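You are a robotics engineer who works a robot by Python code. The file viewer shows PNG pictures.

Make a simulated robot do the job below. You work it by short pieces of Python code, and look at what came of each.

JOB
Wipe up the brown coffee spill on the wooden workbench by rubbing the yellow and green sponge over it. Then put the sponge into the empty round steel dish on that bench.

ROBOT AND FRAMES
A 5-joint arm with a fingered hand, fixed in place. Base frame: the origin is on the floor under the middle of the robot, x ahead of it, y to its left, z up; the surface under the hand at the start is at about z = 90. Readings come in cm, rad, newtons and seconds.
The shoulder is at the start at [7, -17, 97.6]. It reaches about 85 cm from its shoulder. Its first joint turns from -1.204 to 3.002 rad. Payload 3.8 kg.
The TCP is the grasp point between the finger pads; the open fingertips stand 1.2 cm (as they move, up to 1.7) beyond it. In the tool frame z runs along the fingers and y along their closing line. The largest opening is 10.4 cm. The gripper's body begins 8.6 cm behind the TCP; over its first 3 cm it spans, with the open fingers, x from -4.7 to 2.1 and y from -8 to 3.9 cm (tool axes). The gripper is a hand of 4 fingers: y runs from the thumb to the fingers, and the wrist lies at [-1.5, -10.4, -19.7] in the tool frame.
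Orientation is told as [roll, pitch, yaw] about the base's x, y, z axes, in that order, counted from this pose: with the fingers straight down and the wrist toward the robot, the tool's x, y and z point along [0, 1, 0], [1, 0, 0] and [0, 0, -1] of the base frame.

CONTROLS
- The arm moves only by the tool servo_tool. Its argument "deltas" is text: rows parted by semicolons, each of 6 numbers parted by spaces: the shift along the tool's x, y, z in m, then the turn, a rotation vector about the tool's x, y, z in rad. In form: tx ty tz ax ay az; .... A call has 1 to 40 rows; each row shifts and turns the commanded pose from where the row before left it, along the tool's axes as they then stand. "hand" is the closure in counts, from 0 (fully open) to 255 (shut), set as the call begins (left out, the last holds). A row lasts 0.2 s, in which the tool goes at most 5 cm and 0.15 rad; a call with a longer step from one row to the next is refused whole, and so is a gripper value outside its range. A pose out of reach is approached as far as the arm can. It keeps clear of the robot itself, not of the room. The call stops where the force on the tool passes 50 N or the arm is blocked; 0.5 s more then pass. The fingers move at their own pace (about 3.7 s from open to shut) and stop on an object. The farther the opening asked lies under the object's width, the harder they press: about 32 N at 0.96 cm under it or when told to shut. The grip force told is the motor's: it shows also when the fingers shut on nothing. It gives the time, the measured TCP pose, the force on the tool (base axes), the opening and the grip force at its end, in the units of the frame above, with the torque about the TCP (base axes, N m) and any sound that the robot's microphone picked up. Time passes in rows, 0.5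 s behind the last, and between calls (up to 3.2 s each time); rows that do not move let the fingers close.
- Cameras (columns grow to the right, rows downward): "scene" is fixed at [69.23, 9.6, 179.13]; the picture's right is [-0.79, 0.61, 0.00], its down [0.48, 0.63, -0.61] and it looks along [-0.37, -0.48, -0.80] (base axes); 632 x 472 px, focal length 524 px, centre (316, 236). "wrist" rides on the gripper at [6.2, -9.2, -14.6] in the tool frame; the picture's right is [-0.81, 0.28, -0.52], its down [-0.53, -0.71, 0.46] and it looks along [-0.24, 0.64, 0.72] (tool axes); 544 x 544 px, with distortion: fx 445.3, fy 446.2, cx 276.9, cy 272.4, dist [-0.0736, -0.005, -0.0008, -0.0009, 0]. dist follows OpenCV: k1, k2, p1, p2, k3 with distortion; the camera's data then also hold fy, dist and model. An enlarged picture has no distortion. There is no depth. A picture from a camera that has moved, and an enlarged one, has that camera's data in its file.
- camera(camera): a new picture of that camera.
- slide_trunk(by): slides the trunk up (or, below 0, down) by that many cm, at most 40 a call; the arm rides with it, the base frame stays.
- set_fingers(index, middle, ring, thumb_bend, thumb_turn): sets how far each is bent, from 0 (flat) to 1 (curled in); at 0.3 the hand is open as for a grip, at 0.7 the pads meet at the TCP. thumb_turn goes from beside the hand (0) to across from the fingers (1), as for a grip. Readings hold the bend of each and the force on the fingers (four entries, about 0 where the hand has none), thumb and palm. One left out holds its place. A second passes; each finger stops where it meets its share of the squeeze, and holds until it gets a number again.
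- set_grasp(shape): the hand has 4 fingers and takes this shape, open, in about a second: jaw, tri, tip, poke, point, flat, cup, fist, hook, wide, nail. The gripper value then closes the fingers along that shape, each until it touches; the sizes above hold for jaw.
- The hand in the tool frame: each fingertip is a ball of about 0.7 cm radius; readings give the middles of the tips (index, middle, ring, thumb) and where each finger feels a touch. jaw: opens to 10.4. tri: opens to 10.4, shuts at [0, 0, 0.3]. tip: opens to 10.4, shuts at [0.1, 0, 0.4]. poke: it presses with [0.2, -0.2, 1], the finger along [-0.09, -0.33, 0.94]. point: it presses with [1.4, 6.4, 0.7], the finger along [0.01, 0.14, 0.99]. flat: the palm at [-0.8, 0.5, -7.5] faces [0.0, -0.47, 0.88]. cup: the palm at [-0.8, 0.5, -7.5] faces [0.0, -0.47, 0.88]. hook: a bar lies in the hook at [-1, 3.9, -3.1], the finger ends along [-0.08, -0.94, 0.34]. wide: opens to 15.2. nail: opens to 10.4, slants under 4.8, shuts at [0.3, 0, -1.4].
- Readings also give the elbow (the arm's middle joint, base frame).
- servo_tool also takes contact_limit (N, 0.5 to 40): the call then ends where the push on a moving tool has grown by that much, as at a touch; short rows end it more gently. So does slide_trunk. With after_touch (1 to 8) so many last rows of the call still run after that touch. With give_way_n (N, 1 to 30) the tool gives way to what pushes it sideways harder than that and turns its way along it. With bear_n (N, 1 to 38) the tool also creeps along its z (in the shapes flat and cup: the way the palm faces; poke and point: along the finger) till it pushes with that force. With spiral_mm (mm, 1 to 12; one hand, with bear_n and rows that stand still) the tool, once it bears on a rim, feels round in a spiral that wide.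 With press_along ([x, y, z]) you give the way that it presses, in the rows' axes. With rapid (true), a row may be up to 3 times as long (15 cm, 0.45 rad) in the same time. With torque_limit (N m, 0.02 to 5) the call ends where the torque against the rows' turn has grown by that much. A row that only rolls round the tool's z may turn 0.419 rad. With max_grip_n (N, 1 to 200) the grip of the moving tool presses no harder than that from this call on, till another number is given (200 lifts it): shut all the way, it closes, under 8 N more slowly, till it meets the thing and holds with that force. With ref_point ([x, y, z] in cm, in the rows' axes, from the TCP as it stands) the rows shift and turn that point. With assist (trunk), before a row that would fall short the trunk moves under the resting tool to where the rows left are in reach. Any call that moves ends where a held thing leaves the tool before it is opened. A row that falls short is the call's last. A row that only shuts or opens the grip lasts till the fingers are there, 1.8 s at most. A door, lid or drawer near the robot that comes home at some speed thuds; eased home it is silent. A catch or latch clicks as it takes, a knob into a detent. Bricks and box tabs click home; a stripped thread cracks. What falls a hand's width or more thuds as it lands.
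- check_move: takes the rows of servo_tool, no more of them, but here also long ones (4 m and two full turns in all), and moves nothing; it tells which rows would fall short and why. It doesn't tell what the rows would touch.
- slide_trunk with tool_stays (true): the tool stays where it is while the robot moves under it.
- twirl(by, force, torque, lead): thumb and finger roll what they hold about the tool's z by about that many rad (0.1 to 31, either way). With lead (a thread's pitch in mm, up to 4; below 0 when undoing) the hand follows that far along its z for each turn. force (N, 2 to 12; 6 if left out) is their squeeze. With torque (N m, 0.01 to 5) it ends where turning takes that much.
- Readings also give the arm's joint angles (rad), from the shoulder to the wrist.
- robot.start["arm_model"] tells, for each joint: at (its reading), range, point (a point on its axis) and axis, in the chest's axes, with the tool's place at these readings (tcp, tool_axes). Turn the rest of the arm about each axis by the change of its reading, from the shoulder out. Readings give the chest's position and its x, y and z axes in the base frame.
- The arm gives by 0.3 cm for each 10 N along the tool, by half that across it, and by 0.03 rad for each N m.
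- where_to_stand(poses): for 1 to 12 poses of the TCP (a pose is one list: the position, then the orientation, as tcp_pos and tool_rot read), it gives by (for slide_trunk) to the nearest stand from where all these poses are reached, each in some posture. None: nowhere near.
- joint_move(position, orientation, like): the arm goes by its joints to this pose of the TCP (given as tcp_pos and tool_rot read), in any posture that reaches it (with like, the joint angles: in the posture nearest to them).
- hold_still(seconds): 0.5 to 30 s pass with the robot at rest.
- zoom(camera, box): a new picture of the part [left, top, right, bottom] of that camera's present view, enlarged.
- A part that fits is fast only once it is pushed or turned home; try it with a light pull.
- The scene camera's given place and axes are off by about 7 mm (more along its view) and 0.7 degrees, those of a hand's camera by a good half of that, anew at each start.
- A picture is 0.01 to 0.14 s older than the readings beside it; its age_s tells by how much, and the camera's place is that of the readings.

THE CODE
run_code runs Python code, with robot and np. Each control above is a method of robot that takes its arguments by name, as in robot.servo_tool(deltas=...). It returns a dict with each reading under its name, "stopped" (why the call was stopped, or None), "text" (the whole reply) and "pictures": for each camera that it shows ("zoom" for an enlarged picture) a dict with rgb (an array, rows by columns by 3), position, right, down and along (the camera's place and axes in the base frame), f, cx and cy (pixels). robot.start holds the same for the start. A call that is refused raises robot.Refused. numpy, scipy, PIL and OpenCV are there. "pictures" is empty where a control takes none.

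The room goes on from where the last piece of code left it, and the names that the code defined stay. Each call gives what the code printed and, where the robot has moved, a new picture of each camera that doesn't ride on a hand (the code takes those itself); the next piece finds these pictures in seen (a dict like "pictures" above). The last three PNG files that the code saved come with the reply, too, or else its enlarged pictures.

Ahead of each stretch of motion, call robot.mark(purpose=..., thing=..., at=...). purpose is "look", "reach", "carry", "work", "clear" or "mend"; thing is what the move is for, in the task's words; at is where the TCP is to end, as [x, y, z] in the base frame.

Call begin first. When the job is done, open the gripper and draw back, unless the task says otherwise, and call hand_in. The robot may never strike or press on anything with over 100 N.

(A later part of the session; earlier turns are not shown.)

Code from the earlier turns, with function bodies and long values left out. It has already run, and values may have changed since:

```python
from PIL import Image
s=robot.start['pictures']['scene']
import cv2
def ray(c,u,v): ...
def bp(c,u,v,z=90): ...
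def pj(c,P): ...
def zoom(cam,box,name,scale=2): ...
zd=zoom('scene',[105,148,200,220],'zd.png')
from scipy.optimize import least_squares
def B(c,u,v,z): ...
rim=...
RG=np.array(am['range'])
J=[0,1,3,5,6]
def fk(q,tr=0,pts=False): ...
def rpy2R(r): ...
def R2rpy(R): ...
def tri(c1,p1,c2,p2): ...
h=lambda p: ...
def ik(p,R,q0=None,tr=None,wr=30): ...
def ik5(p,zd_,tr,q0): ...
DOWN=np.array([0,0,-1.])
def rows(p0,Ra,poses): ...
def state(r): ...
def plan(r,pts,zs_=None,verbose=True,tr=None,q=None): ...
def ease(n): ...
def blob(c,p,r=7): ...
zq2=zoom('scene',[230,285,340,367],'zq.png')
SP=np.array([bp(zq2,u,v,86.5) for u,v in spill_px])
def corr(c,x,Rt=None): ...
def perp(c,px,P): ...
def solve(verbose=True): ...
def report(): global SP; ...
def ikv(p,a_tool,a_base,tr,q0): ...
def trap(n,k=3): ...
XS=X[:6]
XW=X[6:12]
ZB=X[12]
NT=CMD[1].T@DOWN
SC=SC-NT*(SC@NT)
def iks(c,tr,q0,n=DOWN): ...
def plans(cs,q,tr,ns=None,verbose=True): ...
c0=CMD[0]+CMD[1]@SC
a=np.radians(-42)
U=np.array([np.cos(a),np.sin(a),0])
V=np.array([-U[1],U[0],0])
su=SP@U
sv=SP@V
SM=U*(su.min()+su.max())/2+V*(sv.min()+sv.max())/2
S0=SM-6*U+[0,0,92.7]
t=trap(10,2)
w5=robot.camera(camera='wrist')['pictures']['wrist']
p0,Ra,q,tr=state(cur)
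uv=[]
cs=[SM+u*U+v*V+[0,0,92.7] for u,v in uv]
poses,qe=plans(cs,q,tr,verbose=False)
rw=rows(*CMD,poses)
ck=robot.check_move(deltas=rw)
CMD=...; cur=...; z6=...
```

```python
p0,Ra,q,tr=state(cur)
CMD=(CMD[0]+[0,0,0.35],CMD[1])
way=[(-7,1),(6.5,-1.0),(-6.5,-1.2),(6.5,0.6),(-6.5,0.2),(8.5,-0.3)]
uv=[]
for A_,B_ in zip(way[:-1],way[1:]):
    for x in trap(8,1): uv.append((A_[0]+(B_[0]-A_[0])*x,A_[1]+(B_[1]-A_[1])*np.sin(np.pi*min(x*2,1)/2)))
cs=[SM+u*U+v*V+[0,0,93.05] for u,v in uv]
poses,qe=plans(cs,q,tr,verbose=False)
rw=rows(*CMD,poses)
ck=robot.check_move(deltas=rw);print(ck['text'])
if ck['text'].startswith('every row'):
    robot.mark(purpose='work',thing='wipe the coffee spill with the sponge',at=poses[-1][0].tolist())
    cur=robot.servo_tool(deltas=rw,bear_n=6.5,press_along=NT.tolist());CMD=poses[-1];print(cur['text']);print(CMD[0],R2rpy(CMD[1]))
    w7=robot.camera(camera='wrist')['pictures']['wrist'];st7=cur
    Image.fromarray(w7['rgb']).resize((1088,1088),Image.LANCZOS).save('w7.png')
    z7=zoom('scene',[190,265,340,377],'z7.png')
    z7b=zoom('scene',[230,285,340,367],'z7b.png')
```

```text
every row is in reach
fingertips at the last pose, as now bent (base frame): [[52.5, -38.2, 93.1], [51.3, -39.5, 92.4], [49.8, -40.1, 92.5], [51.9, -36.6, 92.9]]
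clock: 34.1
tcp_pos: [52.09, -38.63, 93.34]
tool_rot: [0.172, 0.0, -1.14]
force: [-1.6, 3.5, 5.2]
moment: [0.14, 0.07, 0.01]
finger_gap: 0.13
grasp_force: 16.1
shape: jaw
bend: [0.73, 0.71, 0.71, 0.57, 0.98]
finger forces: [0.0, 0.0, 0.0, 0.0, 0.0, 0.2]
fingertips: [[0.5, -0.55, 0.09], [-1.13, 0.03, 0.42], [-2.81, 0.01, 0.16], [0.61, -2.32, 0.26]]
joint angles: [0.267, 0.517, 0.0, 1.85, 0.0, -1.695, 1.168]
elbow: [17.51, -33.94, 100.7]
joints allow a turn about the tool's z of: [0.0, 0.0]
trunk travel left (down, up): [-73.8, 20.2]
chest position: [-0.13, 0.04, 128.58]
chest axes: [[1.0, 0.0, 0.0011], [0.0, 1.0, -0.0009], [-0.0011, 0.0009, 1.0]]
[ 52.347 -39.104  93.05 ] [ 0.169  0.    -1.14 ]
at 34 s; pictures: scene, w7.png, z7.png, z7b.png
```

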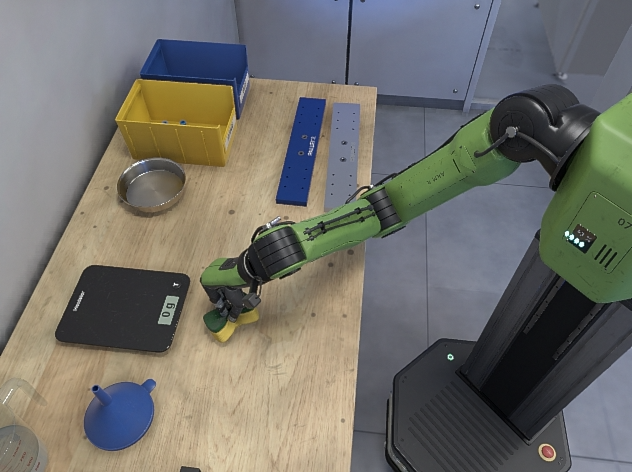

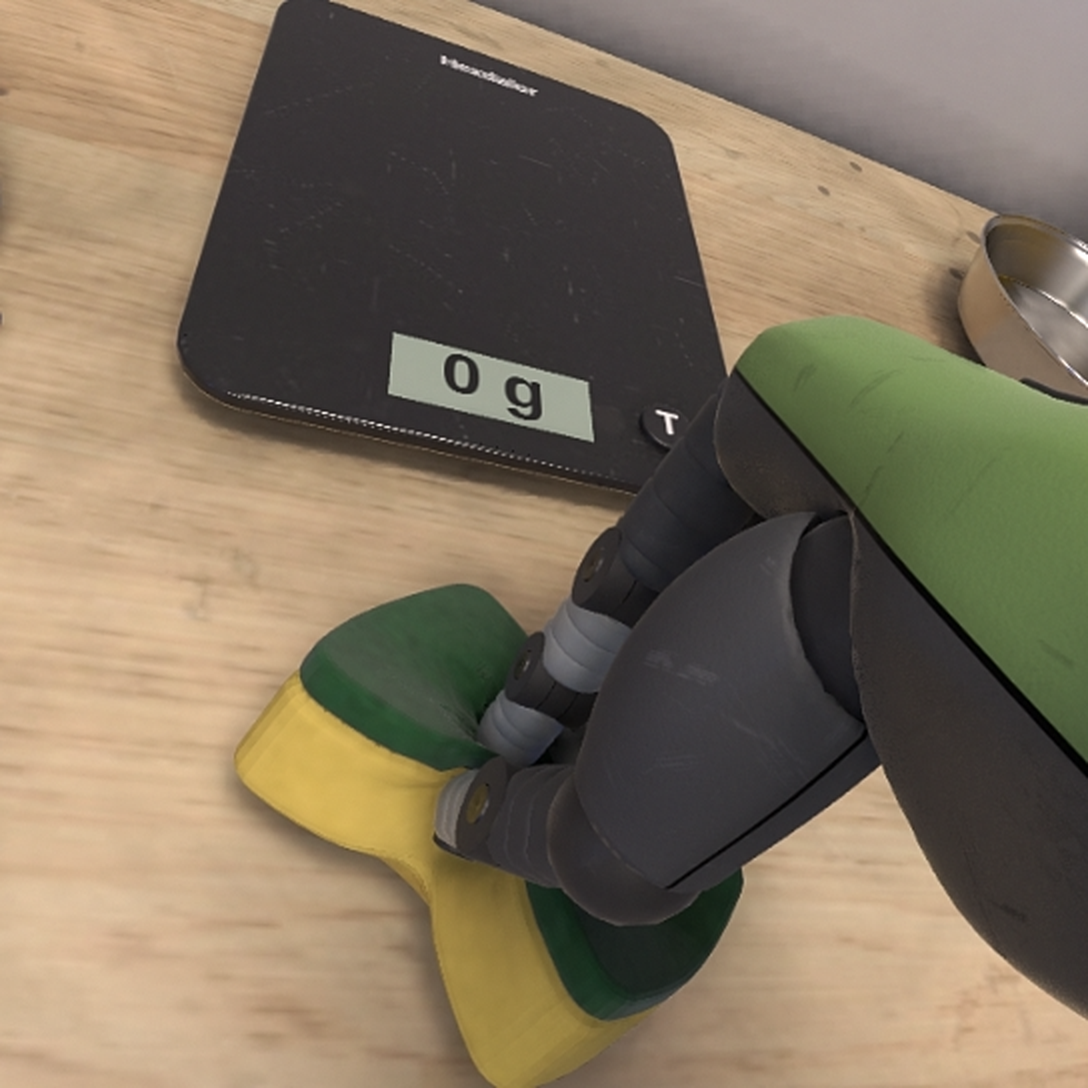

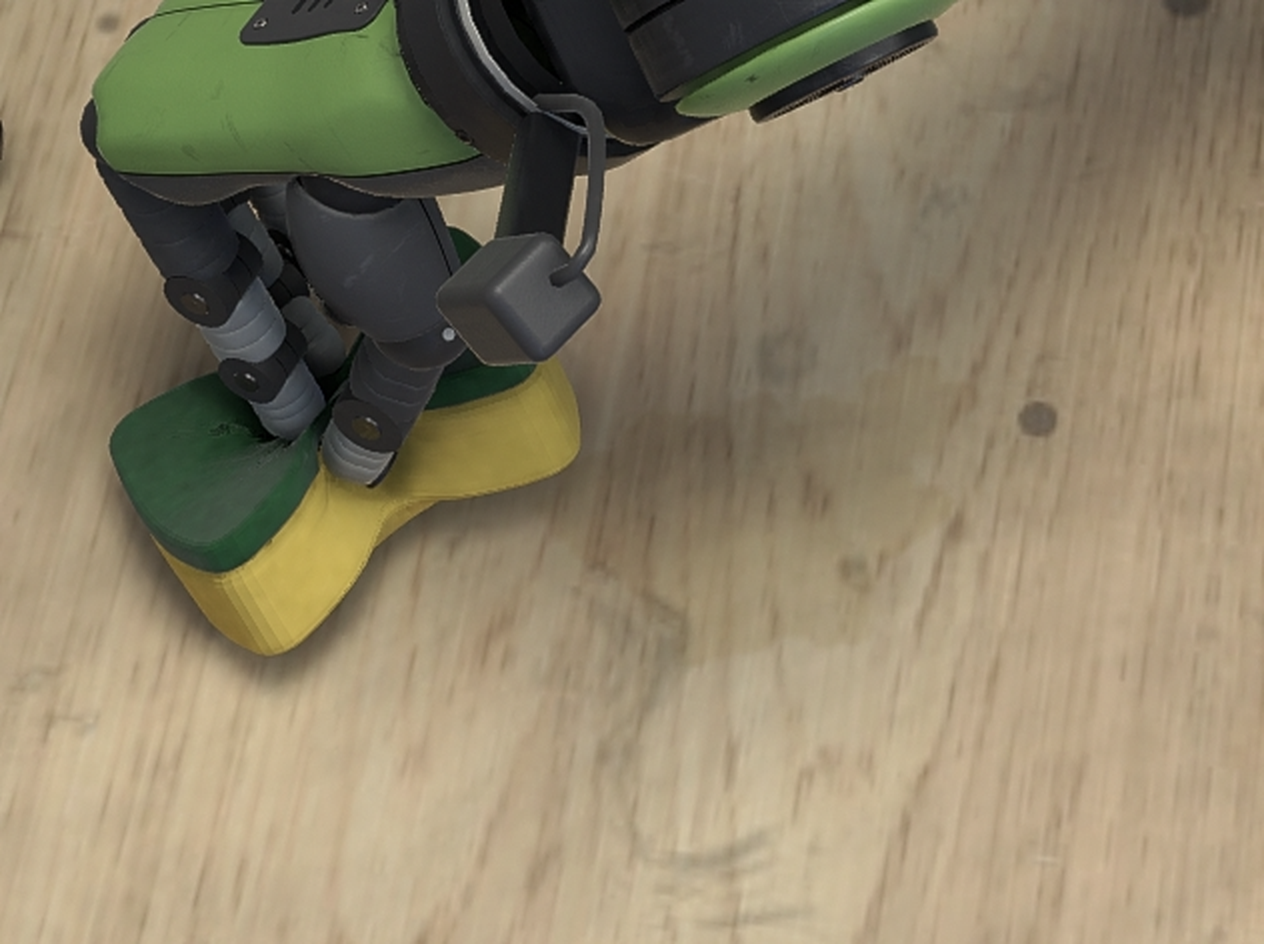

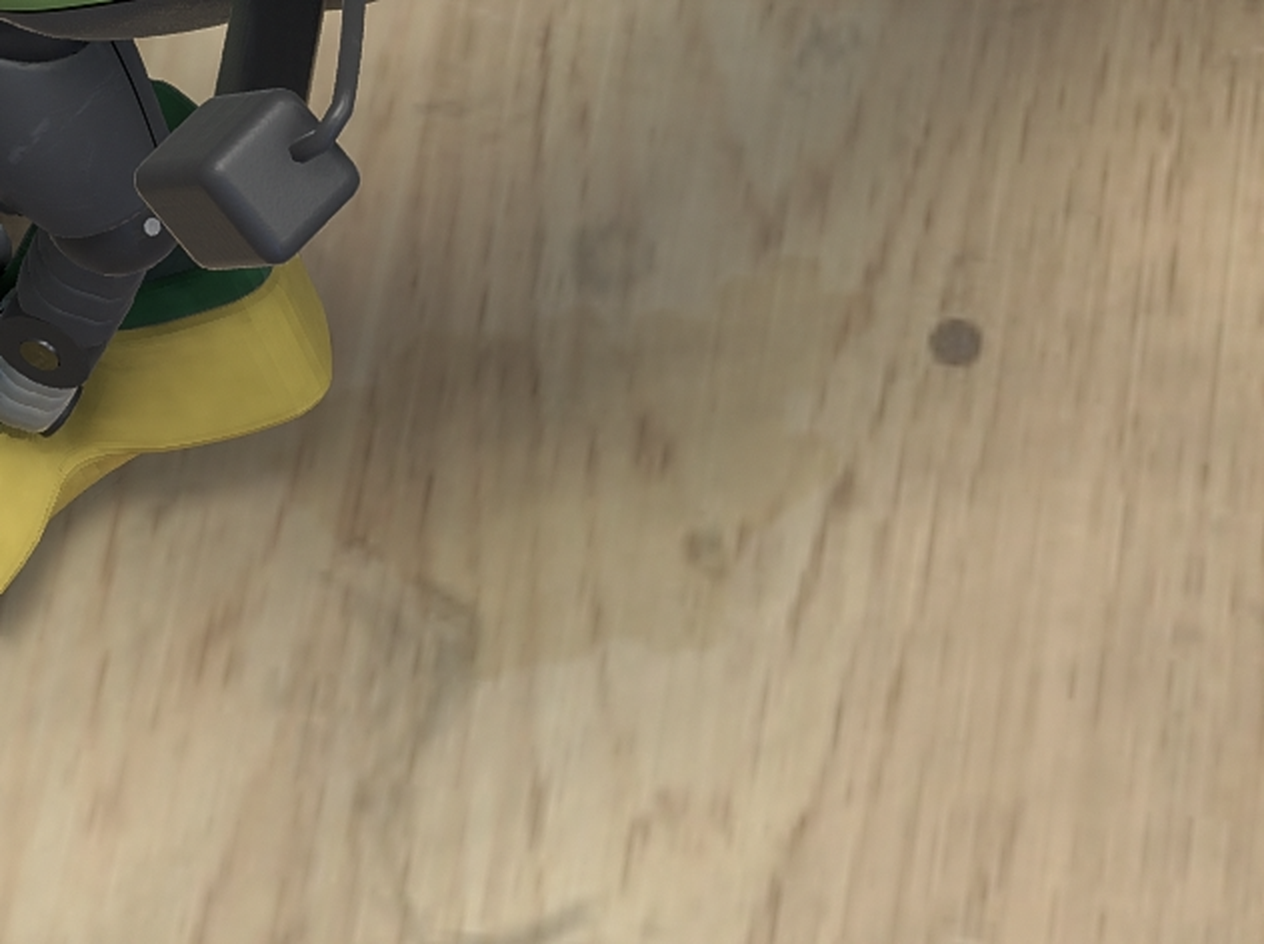

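```python
def ortho(c,res=0.04):
    c=corr(c,XS)
    uu,vv=np.meshgrid(np.arange(9,-9,-res),np.arange(-6.5,6.5,res))
    P=SM+uu[...,None]*U+vv[...,None]*V+[0,0,ZB];d=P-c['position']
    x=c['cx']+c['f']*(d@c['right'])/(d@c['along']);y=c['cy']+c['f']*(d@c['down'])/(d@c['along'])
    return cv2.remap(c['rgb'],x.astype(np.float32),y.astype(np.float32),cv2.INTER_LINEAR).astype(float)+1,uu,vv
def tint(c):
    o,uu,vv=ortho(c);o=cv2.GaussianBlur(o,(0,0),2);return np.log(o[...,1]/o[...,2]),uu,vv
ims=[]
for c in (zq2,z6,z7b):
    t_,uu,vv=tint(c);ims.append(np.clip((t_-.12)/.25*255,0,255).astype(np.uint8))
    for u in (3,1.8,0,-2):
        print(u,[t_[(abs(uu-u)<.3)&(abs(vv-v)<.25)].mean().round(3).item() for v in np.arange(-5,5.1,1)])
    print()
Image.fromarray(cv2.applyColorMap(np.hstack(ims),cv2.COLORMAP_VIRIDIS)[...,::-1]).save('tint.png')
```

```text
3 [0.198, 0.197, 0.195, 0.203, 0.656, 1.04, 0.739, 0.192, 0.196, 0.189, 0.181]
1.8 [0.193, 0.201, 0.193, 0.825, 0.977, 0.985, 0.996, 0.636, 0.194, 0.203, 0.204]
0 [0.185, 0.186, 0.183, 0.938, 0.916, 0.967, 0.966, 0.955, 0.396, 0.188, 0.192]
-2 [0.172, 0.177, 0.444, 0.99, 0.972, 0.968, 0.998, 0.96, 0.247, 0.182, 0.197]

3 [0.217, 0.214, 0.209, 0.228, 0.29, 0.28, 0.279, 0.196, 0.194, 0.189, 0.18]
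1.8 [0.214, 0.222, 0.209, 0.3, 0.287, 0.276, 0.28, 0.276, 0.202, 0.191, 0.191]
0 [0.205, 0.219, 0.245, 0.288, 0.296, 0.296, 0.298, 0.283, 0.278, 0.186, 0.184]
-2 [0.151, -0.075, 0.01, 0.253, 0.269, 0.355, 0.364, 0.38, 0.672, 0.481, 0.193]

3 [0.19, 0.178, 0.167, 0.182, 0.22, 0.229, 0.244, 0.209, 0.212, 0.197, 0.184]
1.8 [0.183, 0.18, 0.174, 0.213, 0.212, 0.22, 0.24, 0.247, 0.207, 0.204, 0.202]
0 [0.164, 0.156, 0.167, 0.197, 0.21, 0.232, 0.248, 0.241, 0.244, 0.181, 0.184]
-2 [0.154, 0.162, 0.191, 0.211, 0.229, 0.24, 0.237, 0.222, 0.211, 0.174, 0.185]
at 34 s; pictures: tint.png
```

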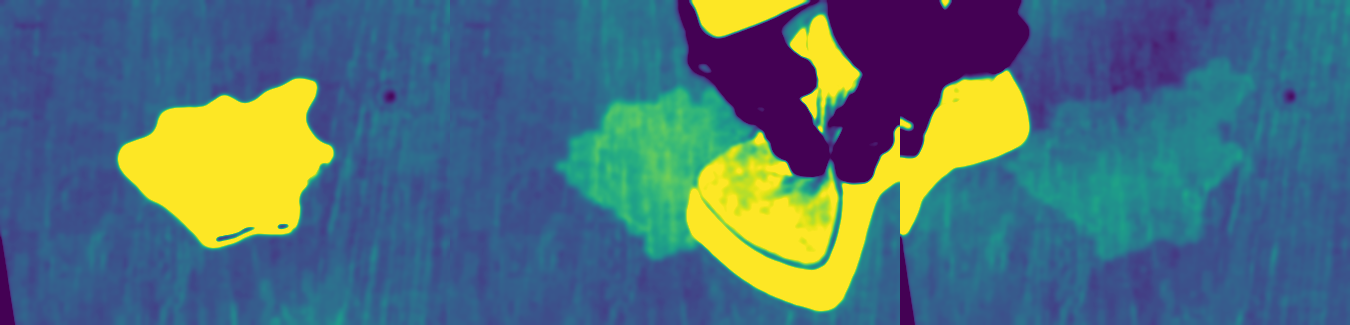

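```python
p0,Ra,q,tr=state(cur)
def strokes(way,n):
    uv=[]
    for A_,B_ in zip(way[:-1],way[1:]):
        for x in trap(n,1): uv.append((A_[0]+(B_[0]-A_[0])*x,A_[1]+(B_[1]-A_[1])*np.sin(np.pi*min(x*2,1)/2)))
    return [SM+u*U+v*V+[0,0,93.05] for u,v in uv]
poses,qe=plans(strokes([(8.5,-0.3),(-7,-0.8),(6.5,0.5),(-7,0.3),(8.5,-0.3)],10),q,tr,verbose=False)
rw=rows(*CMD,poses)
ck=robot.check_move(deltas=rw);print(ck['text'])
if ck['text'].startswith('every row'):
    robot.mark(purpose='work',thing='wipe the coffee spill with the sponge',at=poses[-1][0].tolist())
    cur=robot.servo_tool(deltas=rw,bear_n=8.5,press_along=NT.tolist());CMD=poses[-1];print(cur['text']);print(CMD[0],R2rpy(CMD[1]))
    w8=robot.camera(camera='wrist')['pictures']['wrist'];st8=cur
    Image.fromarray(w8['rgb']).resize((1088,1088),Image.LANCZOS).save('w8.png')
    z8=zoom('scene',[190,265,340,377],'z8.png')
    ims=[]
    for c in (z7,z8):
        t_,uu,vv=tint(c);ims.append(np.clip((t_-.12)/.25*255,0,255).astype(np.uint8))
        for u in (3,1.8,0,-2):
            print(u,[t_[(abs(uu-u)<.3)&(abs(vv-v)<.25)].mean().round(3).item() for v in np.arange(-5,5.1,1)])
    Image.fromarray(cv2.applyColorMap(np.hstack(ims),cv2.COLORMAP_VIRIDIS)[...,::-1]).save('tint.png')
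```

```text
every row is in reach
fingertips at the last pose, as now bent (base frame): [[52.5, -38.2, 93.1], [51.3, -39.4, 92.5], [49.8, -40.1, 92.5], [51.9, -36.6, 92.9]]
clock: 42.6
tcp_pos: [52.57, -38.54, 93.5]
tool_rot: [0.176, 0.006, -1.143]
force: [1.6, -1.2, 10.9]
moment: [0.3, 0.11, -0.01]
finger_gap: 0.21
grasp_force: 16.1
shape: jaw
bend: [0.72, 0.72, 0.72, 0.58, 0.98]
finger forces: [0.1, 0.1, 0.1, 0.0, 0.1, 0.1]
fingertips: [[0.51, -0.12, 0.22], [-1.18, -0.26, 0.24], [-2.81, 0.01, 0.16], [0.47, -1.94, 0.16]]
joint angles: [0.281, 0.511, 0.0, 1.841, 0.0, -1.702, 1.162]
elbow: [17.91, -33.74, 101.35]
joints allow a turn about the tool's z of: [0.0, 0.0]
trunk travel left (down, up): [-73.8, 20.2]
chest position: [-0.11, -0.01, 128.58]
chest axes: [[1.0, 0.0, 0.001], [0.0, 1.0, -0.0005], [-0.001, 0.0005, 1.0]]
[ 52.346 -39.104  93.05 ] [ 0.169  0.    -1.14 ]
3 [0.195, 0.178, 0.168, 0.19, 0.223, 0.227, 0.245, 0.207, 0.208, 0.196, 0.184]
1.8 [0.181, 0.179, 0.17, 0.216, 0.211, 0.219, 0.242, 0.246, 0.209, 0.205, 0.202]
0 [0.169, 0.156, 0.169, 0.196, 0.214, 0.229, 0.247, 0.237, 0.245, 0.184, 0.183]
-2 [0.153, 0.161, 0.19, 0.213, 0.229, 0.24, 0.237, 0.222, 0.208, 0.175, 0.186]
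3 [0.205, 0.203, 0.203, 0.215, 0.231, 0.223, 0.227, 0.209, 0.212, 0.2, 0.187]
1.8 [0.191, 0.197, 0.192, 0.211, 0.208, 0.206, 0.223, 0.225, 0.209, 0.206, 0.203]
0 [0.173, 0.165, 0.168, 0.184, 0.196, 0.212, 0.222, 0.214, 0.217, 0.183, 0.184]
-2 [0.16, 0.17, 0.186, 0.195, 0.213, 0.217, 0.213, 0.199, 0.187, 0.175, 0.184]
at 43 s; pictures: scene, w8.png, z8.png, tint.png
```

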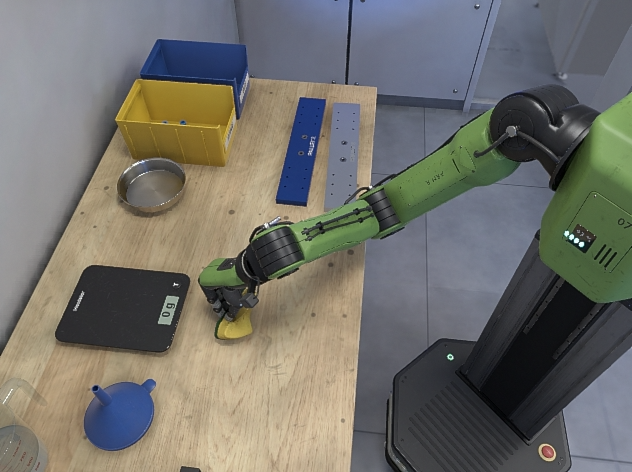

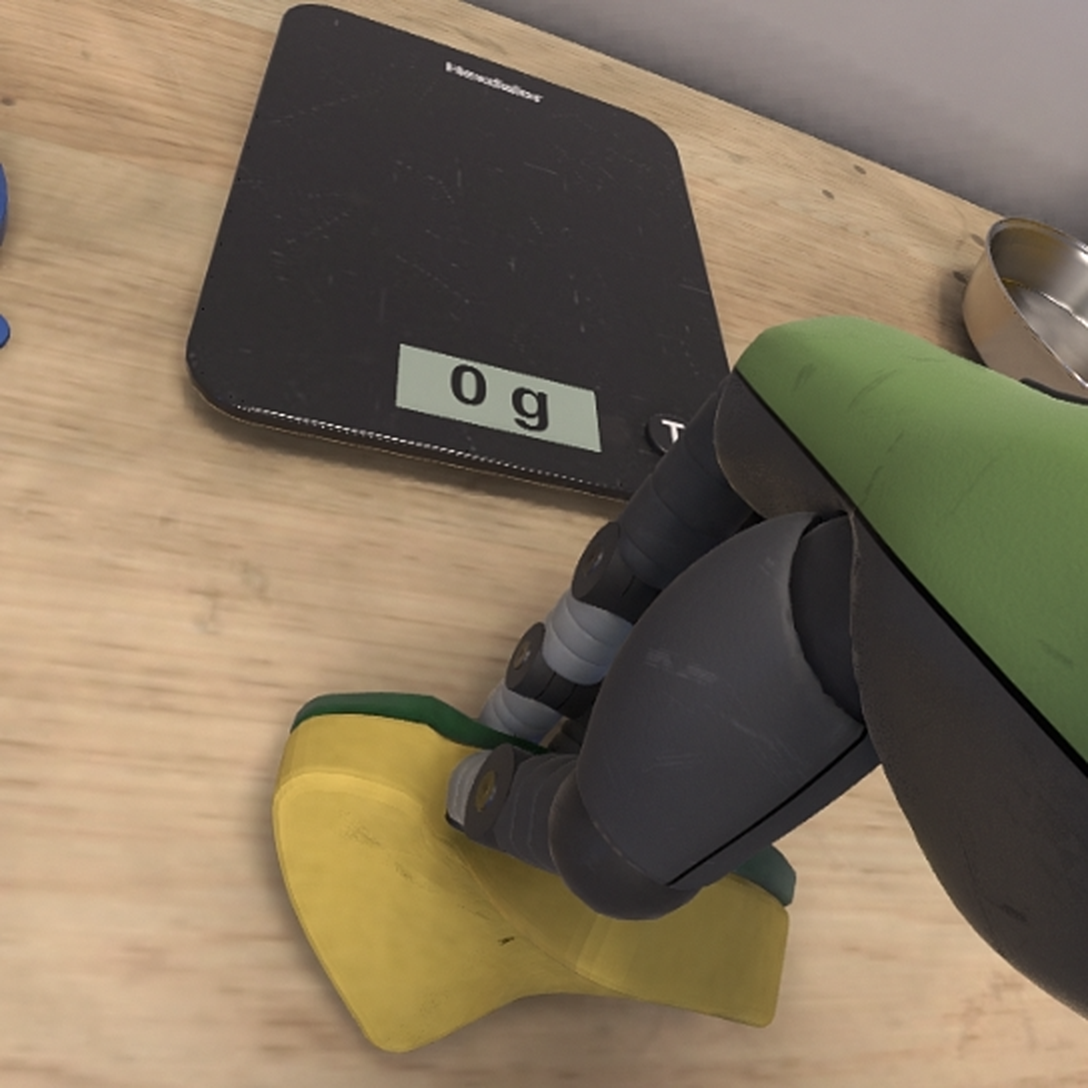

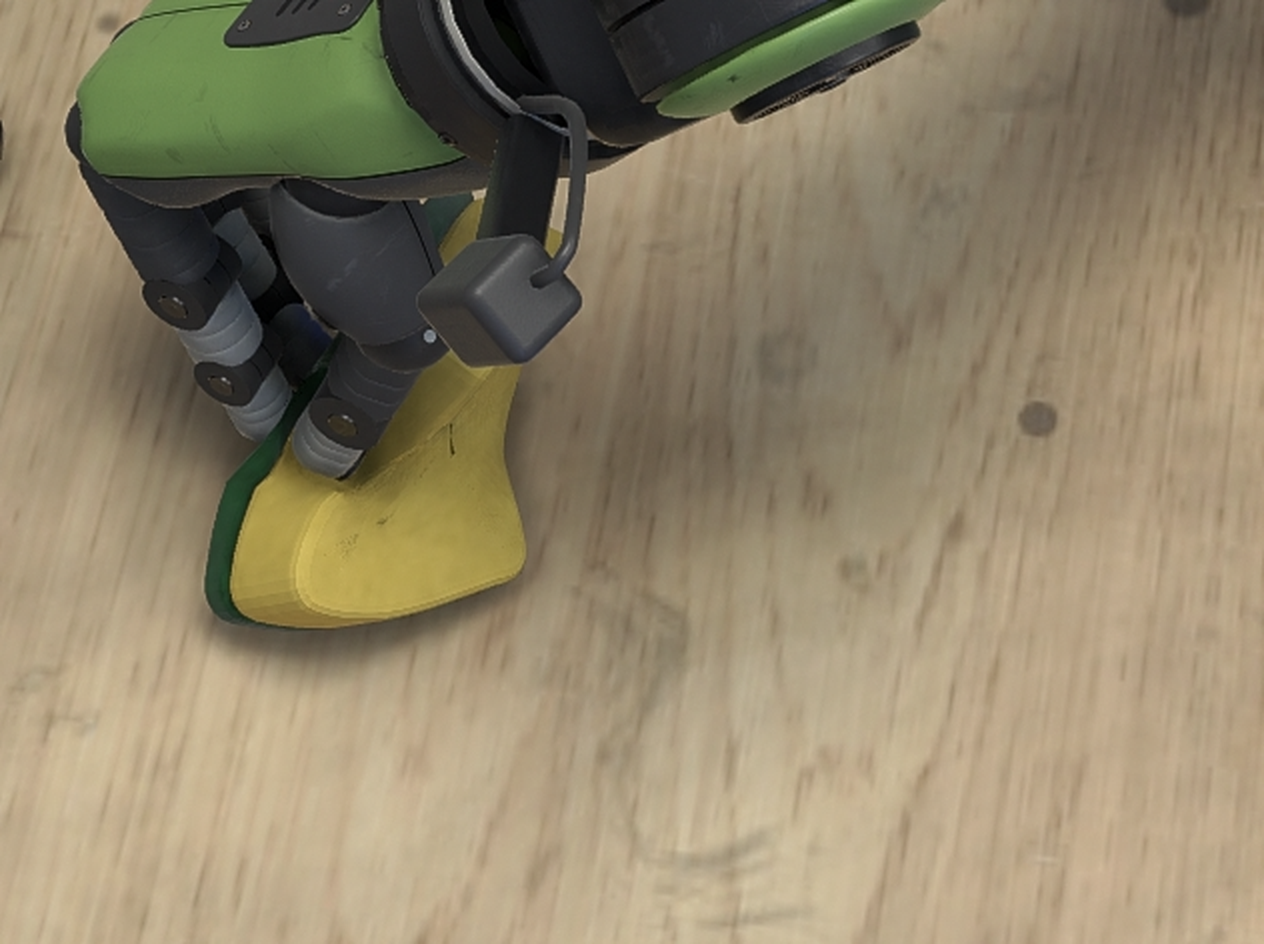

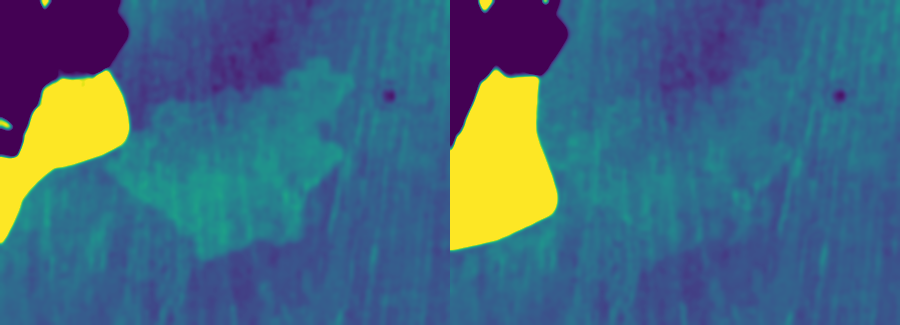

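```python
def edge(c):
    t_,uu,vv=tint(c)
    a=t_[(uu>-2)&(uu<.6)&(vv>1.8)&(vv<2.9)].mean();b=t_[(uu>-2)&(uu<.6)&(vv>4.1)&(vv<5.2)].mean();return round(a-b,4)
print(edge(z7),edge(z8))
cur=robot.hold_still(seconds=3);print(cur['text'])
z9=zoom('scene',[190,265,340,377],'z9.png');print(edge(z9))
zg=zoom('wrist',[190,310,340,460],'zg.png')
zg2=zoom('scene',[195,285,275,345],'zg2.png')
```

```text
0.051 0.0257
clock: 45.7
tcp_pos: [52.59, -38.56, 93.47]
tool_rot: [0.176, 0.005, -1.143]
force: [1.1, -1.7, 11.3]
mean force: [0.93, -1.14, 10.9]
moment: [0.28, 0.1, 0.01]
finger_gap: 0.24
grasp_force: 16.1
shape: jaw
bend: [0.71, 0.72, 0.72, 0.58, 0.98]
finger forces: [0.1, 0.0, 0.0, 0.0, 0.1, 0.1]
fingertips: [[0.45, -0.29, 0.29], [-1.13, -0.2, 0.31], [-2.81, 0.01, 0.16], [0.52, -1.84, 0.13]]
joint angles: [0.278, 0.515, 0.0, 1.843, 0.0, -1.698, 1.164]
elbow: [18.04, -33.9, 101.06]
trunk travel left (down, up): [-73.8, 20.2]
chest position: [-0.11, -0.01, 128.58]
chest axes: [[1.0, 0.0, 0.001], [0.0, 1.0, -0.0004], [-0.001, 0.0004, 1.0]]
0.0247
at 46 s; pictures: scene, z9.png, zg.png, zg2.png
```

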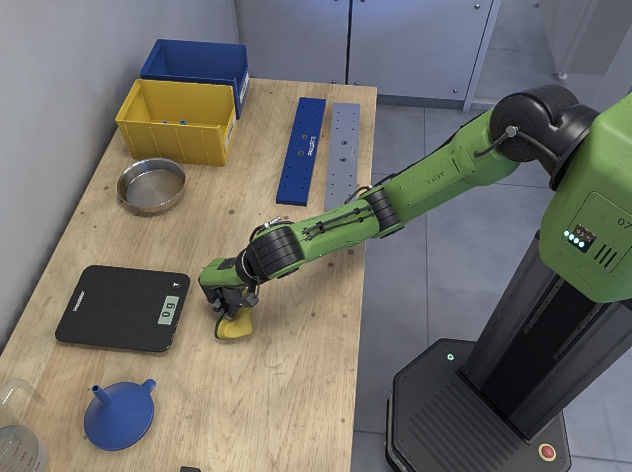

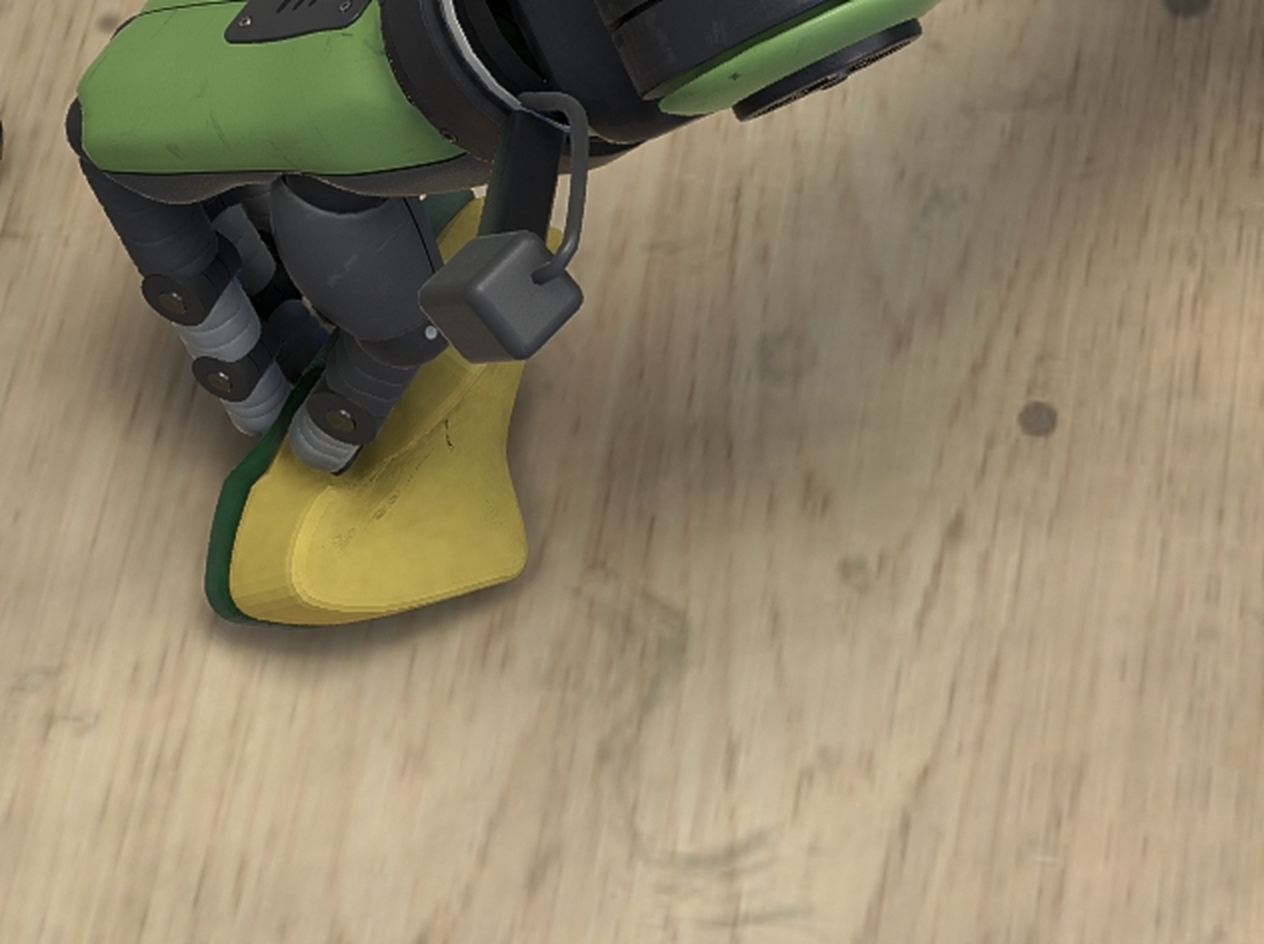

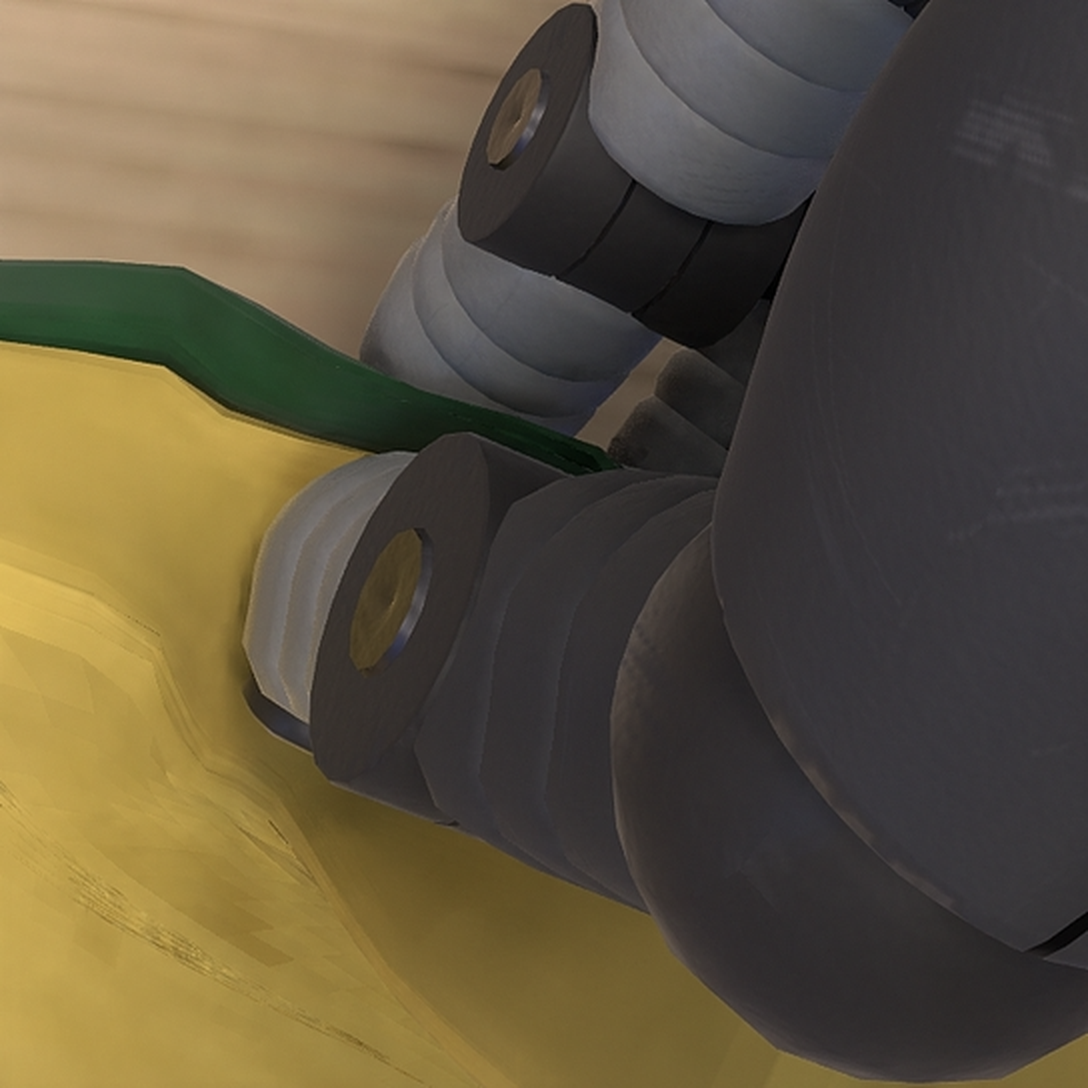

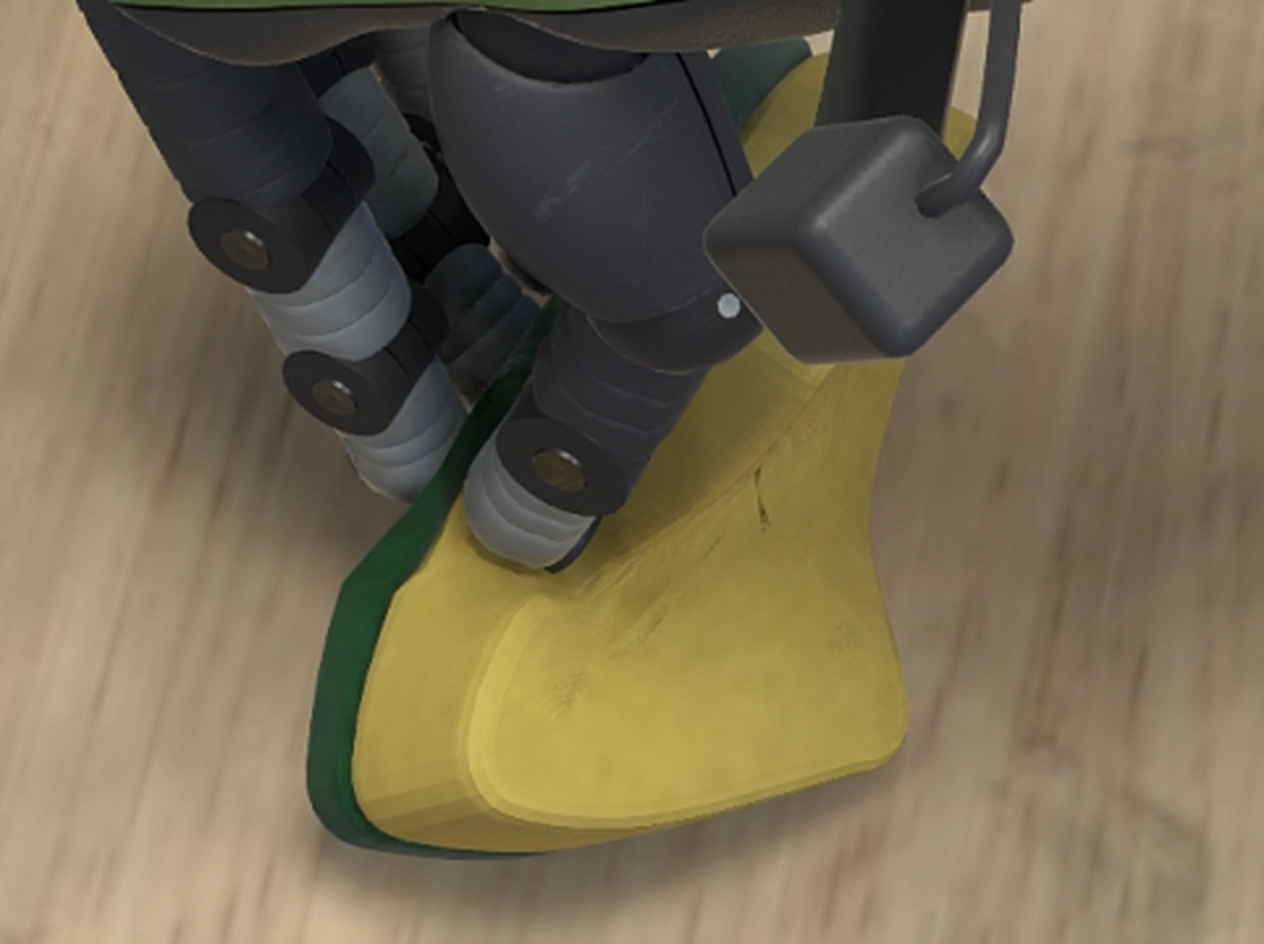

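```python
p0,Ra,q,tr=state(cur)
poses,qe=plans(strokes([(8.5,-0.3),(-6.5,0.6),(8,0.0),(-6.5,0.6),(9,0.2)],10),q,tr,verbose=False)
rw=rows(*CMD,poses)
ck=robot.check_move(deltas=rw);print(ck['text'])
if ck['text'].startswith('every row'):
    robot.mark(purpose='work',thing='wipe the coffee spill with the sponge',at=poses[-1][0].tolist())
    cur=robot.servo_tool(deltas=rw,bear_n=7,press_along=NT.tolist());CMD=poses[-1];print(cur['text']);print(CMD[0],R2rpy(CMD[1]))
    w10=robot.camera(camera='wrist')['pictures']['wrist'];st10=cur
    Image.fromarray(w10['rgb']).resize((1088,1088),Image.LANCZOS).save('w10.png')
    z10=zoom('scene',[190,265,340,377],'z10.png');print(edge(z10))
    ims=[]
    for c in (z9,z10):
        t_,uu,vv=tint(c);ims.append(np.clip((t_-.14)/.13*255,0,255).astype(np.uint8))
        for u in (3,1.8,0,-2):
            print(u,[t_[(abs(uu-u)<.3)&(abs(vv-v)<.25)].mean().round(3).item() for v in np.arange(-5,5.1,1)])
    Image.fromarray(cv2.applyColorMap(np.hstack(ims),cv2.COLORMAP_VIRIDIS)[...,::-1]).save('tint.png')
```

```text
every row is in reach
fingertips at the last pose, as now bent (base frame): [[53.5, -38.5, 92.8], [52.0, -39.2, 92.6], [50.6, -40.1, 92.5], [52.7, -37.0, 93.0]]
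clock: 54.2
tcp_pos: [52.94, -38.79, 93.21]
tool_rot: [0.168, 0.001, -1.125]
force: [-2.1, 3.5, 6.9]
moment: [0.04, 0.14, -0.04]
finger_gap: 0.11
grasp_force: 15.5
shape: jaw
bend: [0.73, 0.73, 0.74, 0.57, 0.98]
finger forces: [0.1, 0.1, 0.1, 0.0, 0.0, 0.0]
fingertips: [[0.46, -0.5, 0.06], [-1.14, -0.59, 0.07], [-2.61, -0.6, -0.25], [0.54, -2.14, 0.34]]
joint angles: [0.284, 0.51, 0.0, 1.82, 0.0, -1.677, 1.143]
elbow: [18.46, -33.45, 101.01]
joints allow a turn about the tool's z of: [0.0, 0.0]
trunk travel left (down, up): [-73.8, 20.2]
chest position: [-0.14, 0.06, 128.58]
chest axes: [[1.0, 0.0, 0.0012], [0.0, 1.0, -0.001], [-0.0012, 0.001, 1.0]]
[ 53.079 -39.044  93.05 ] [ 0.169  0.    -1.121]
0.0218
3 [0.206, 0.203, 0.198, 0.214, 0.228, 0.22, 0.228, 0.209, 0.212, 0.199, 0.187]
1.8 [0.19, 0.194, 0.191, 0.215, 0.205, 0.209, 0.225, 0.223, 0.205, 0.206, 0.203]
0 [0.172, 0.163, 0.166, 0.188, 0.198, 0.216, 0.22, 0.213, 0.215, 0.181, 0.183]
-2 [0.159, 0.168, 0.187, 0.195, 0.215, 0.218, 0.212, 0.199, 0.187, 0.176, 0.185]
3 [0.202, 0.19, 0.174, 0.179, 0.196, 0.193, 0.208, 0.2, 0.205, 0.197, 0.184]
1.8 [0.187, 0.185, 0.172, 0.192, 0.183, 0.192, 0.214, 0.22, 0.199, 0.205, 0.199]
0 [0.168, 0.155, 0.159, 0.174, 0.187, 0.2, 0.213, 0.209, 0.214, 0.183, 0.183]
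-2 [0.154, 0.162, 0.183, 0.195, 0.209, 0.214, 0.209, 0.195, 0.186, 0.176, 0.184]
at 54 s; pictures: scene, w10.png, z10.png, tint.png
```

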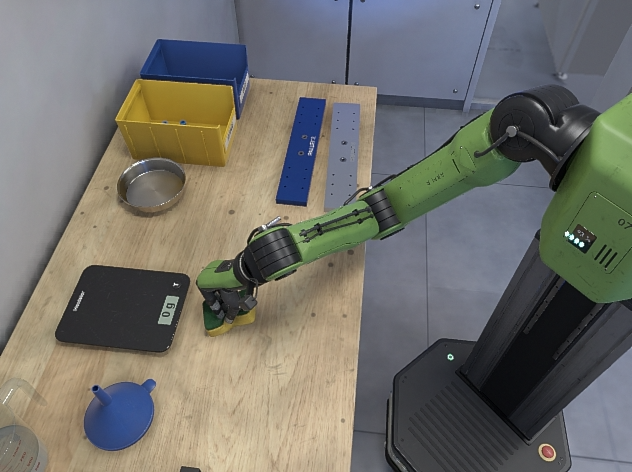

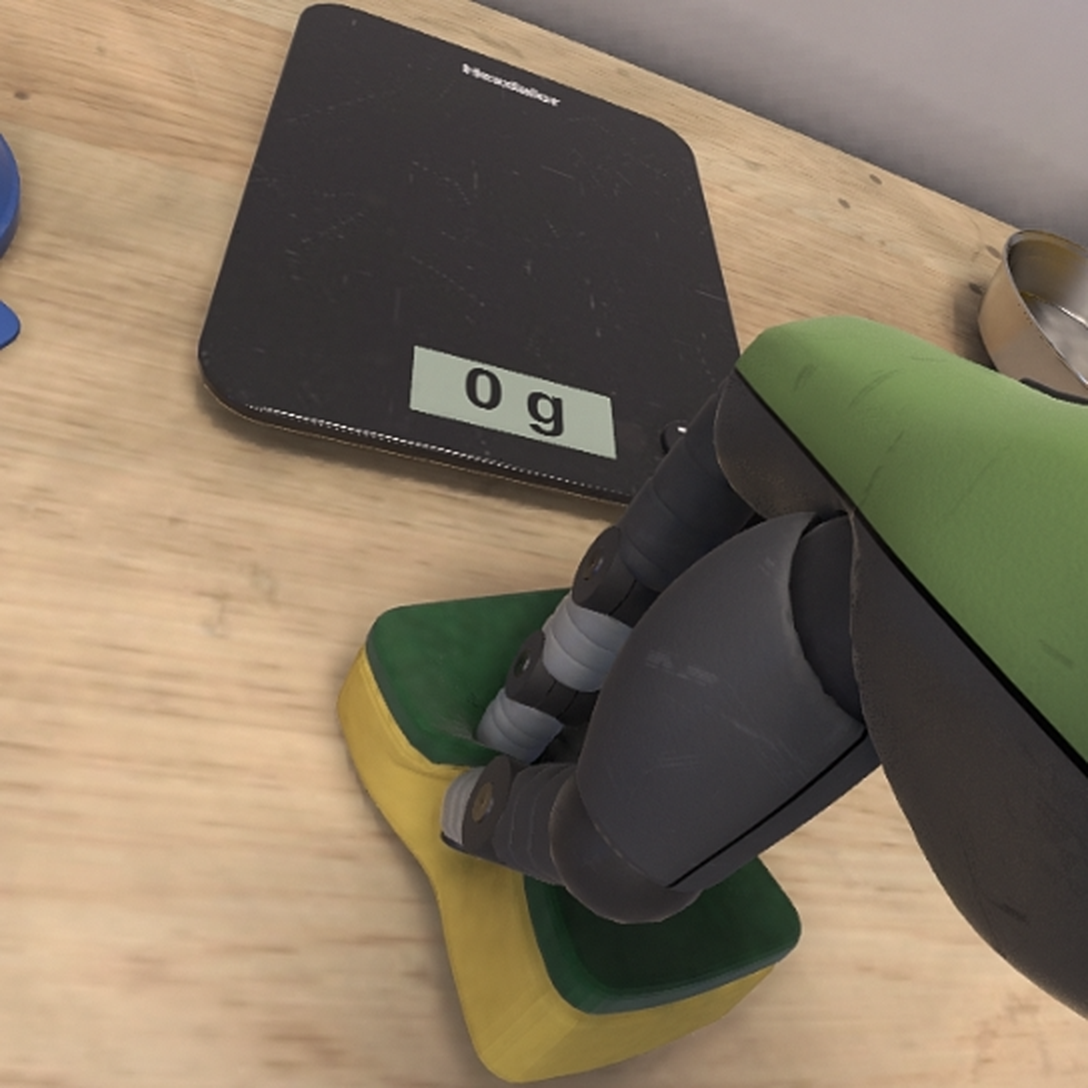

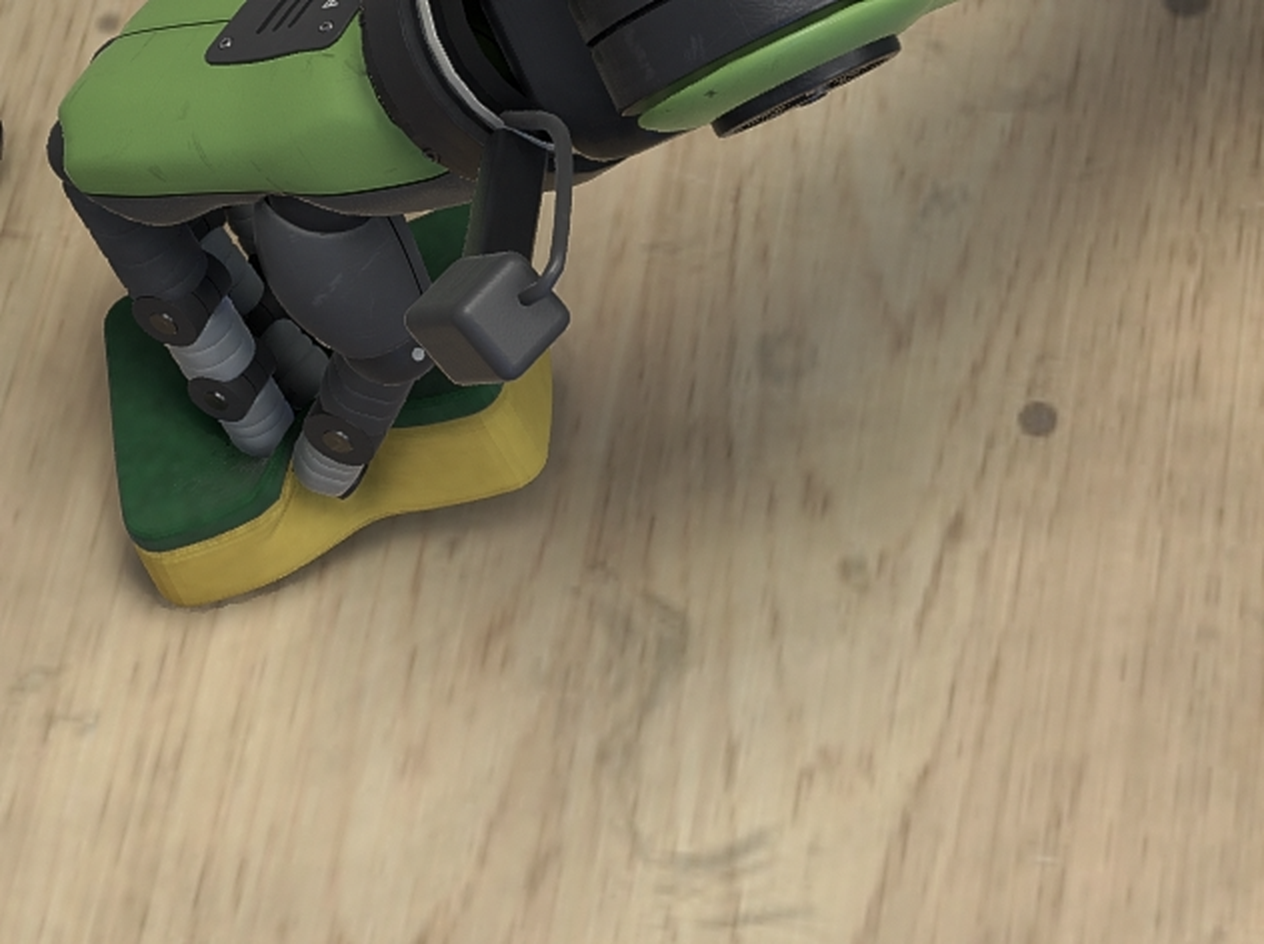

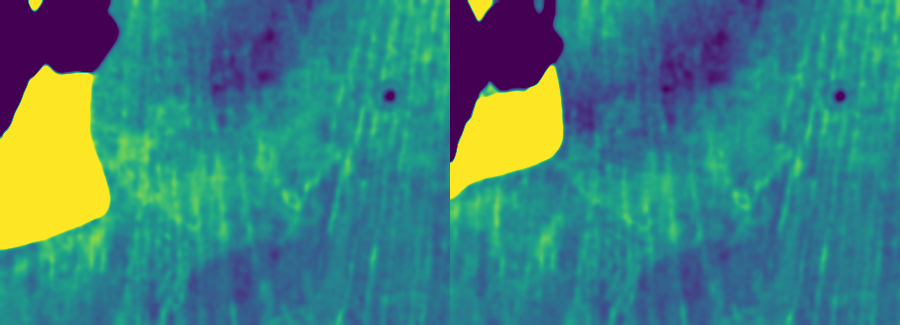

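```python
p0,Ra,q,tr=state(cur)
ZB=90.0
czd=corr(zd,XS)
DC=B(czd,665,560,90.3)
P=np.array([B(czd,u,v,93.3)[:2] for u,v in rim]);r=least_squares(lambda x:np.linalg.norm(P-x[:2],axis=1)-x[2],[50,-75,7]);print(DC,r.x)
c10=corr(w10,XW,Ra)
im=cv2.resize(w10['rgb'],None,fx=2,fy=2)
for a in np.arange(0,6.28,.1): cv2.circle(im,tuple(int(v) for v in pj(c10,[r.x[0]+r.x[2]*np.cos(a),r.x[1]+r.x[2]*np.sin(a),93.3])*2),1,(255,0,0),-1)
Image.fromarray(im[150:450,850:]).resize((714,900)).save('ov.png')
cs_=corr(s,XS)
print('bin foot',bp(cs_,136,160),bp(cs_,224,166),'top',[bp(cs_,116,121,z) for z in (100,102)],[bp(cs_,220,125,z) for z in (100,102)])
print('scale',bp(cs_,190,276,92),bp(cs_,88,265,92))
for t in (tr,20,12):
  for pitch in (0,10,20,30):
    az=np.radians(-58);n=DOWN*np.cos(np.radians(pitch))+np.sin(np.radians(pitch))*np.array([np.cos(az),np.sin(az),0])
    qq,R,e=ikv(np.array([46.2,-76.6,95.5]),NT,n,t,np.array([1,.9,.6,-1,.6]))
    print(round(t),pitch,qq.round(2),'ydir',R[:,1].round(2),'err %.2f'%e,fk(qq,t,True)[2][2:4].round(0).tolist())
```

```text
[ 46.73  -77.277  90.3  ] [ 46.759 -77.313   7.647]
bin foot [ 45.407 -89.486  90.   ] [ 29.884 -74.342  90.   ] top [array([ 45.719, -92.916, 100.   ]), array([ 46.305, -90.333, 102.   ])] [array([ 27.803, -76.684, 100.   ]), array([ 28.84 , -74.509, 102.   ])]
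scale [ 52.76  -50.649  92.   ] [ 67.471 -65.902  92.   ]
31 0 [ 0.93  0.91  0.39 -1.06  1.15] ydir [-0.2  -0.98 -0.  ] err 0.00 [[25.0, -44.0, 118.0], [44.0, -65.0, 115.0]]
31 10 [ 0.65  0.92  0.72 -1.15  1.5 ] ydir [-0.33 -0.94  0.11] err 0.00 [[22.0, -44.0, 114.0], [43.0, -62.0, 113.0]]
31 20 [ 0.38  0.97  0.96 -1.06  1.68] ydir [-0.25 -0.94  0.24] err 0.00 [[17.0, -45.0, 112.0], [41.0, -60.0, 110.0]]
31 30 [-0.    1.12  1.08 -0.52  1.56] ydir [ 0.32 -0.81  0.49] err 0.00 [[10.0, -48.0, 114.0], [33.0, -62.0, 107.0]]
20 0 [ 1.    0.98  0.65 -1.38  1.1 ] ydir [-0.24 -0.97 -0.  ] err 0.00 [[25.0, -45.0, 110.0], [44.0, -65.0, 115.0]]
20 10 [ 0.78  0.99  0.89 -1.43  1.42] ydir [-0.39 -0.92  0.1 ] err 0.00 [[22.0, -45.0, 106.0], [44.0, -62.0, 113.0]]
20 20 [ 0.58  1.03  1.07 -1.41  1.67] ydir [-0.45 -0.87  0.18] err 0.00 [[19.0, -46.0, 104.0], [43.0, -60.0, 110.0]]
20 30 [ 0.32  1.1   1.24 -1.28  1.86] ydir [-0.38 -0.87  0.31] err 0.00 [[15.0, -47.0, 104.0], [41.0, -58.0, 107.0]]
12 0 [ 1.15  1.01  0.71 -1.47  0.87] ydir [-0.11 -0.99 -0.  ] err 0.00 [[25.0, -46.0, 105.0], [43.0, -66.0, 115.0]]
12 10 [ 0.92  1.04  0.95 -1.52  1.22] ydir [-0.31 -0.95  0.11] err 0.00 [[23.0, -46.0, 101.0], [43.0, -62.0, 113.0]]
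12 20 [ 0.73  1.07  1.12 -1.51  1.51] ydir [-0.42 -0.89  0.19] err 0.00 [[20.0, -47.0, 99.0], [43.0, -60.0, 110.0]]
12 30 [ 0.53  1.13  1.26 -1.45  1.76] ydir [-0.46 -0.85  0.27] err 0.00 [[17.0, -48.0, 98.0], [42.0, -58.0, 107.0]]
at 54 s; pictures: ov.png
```

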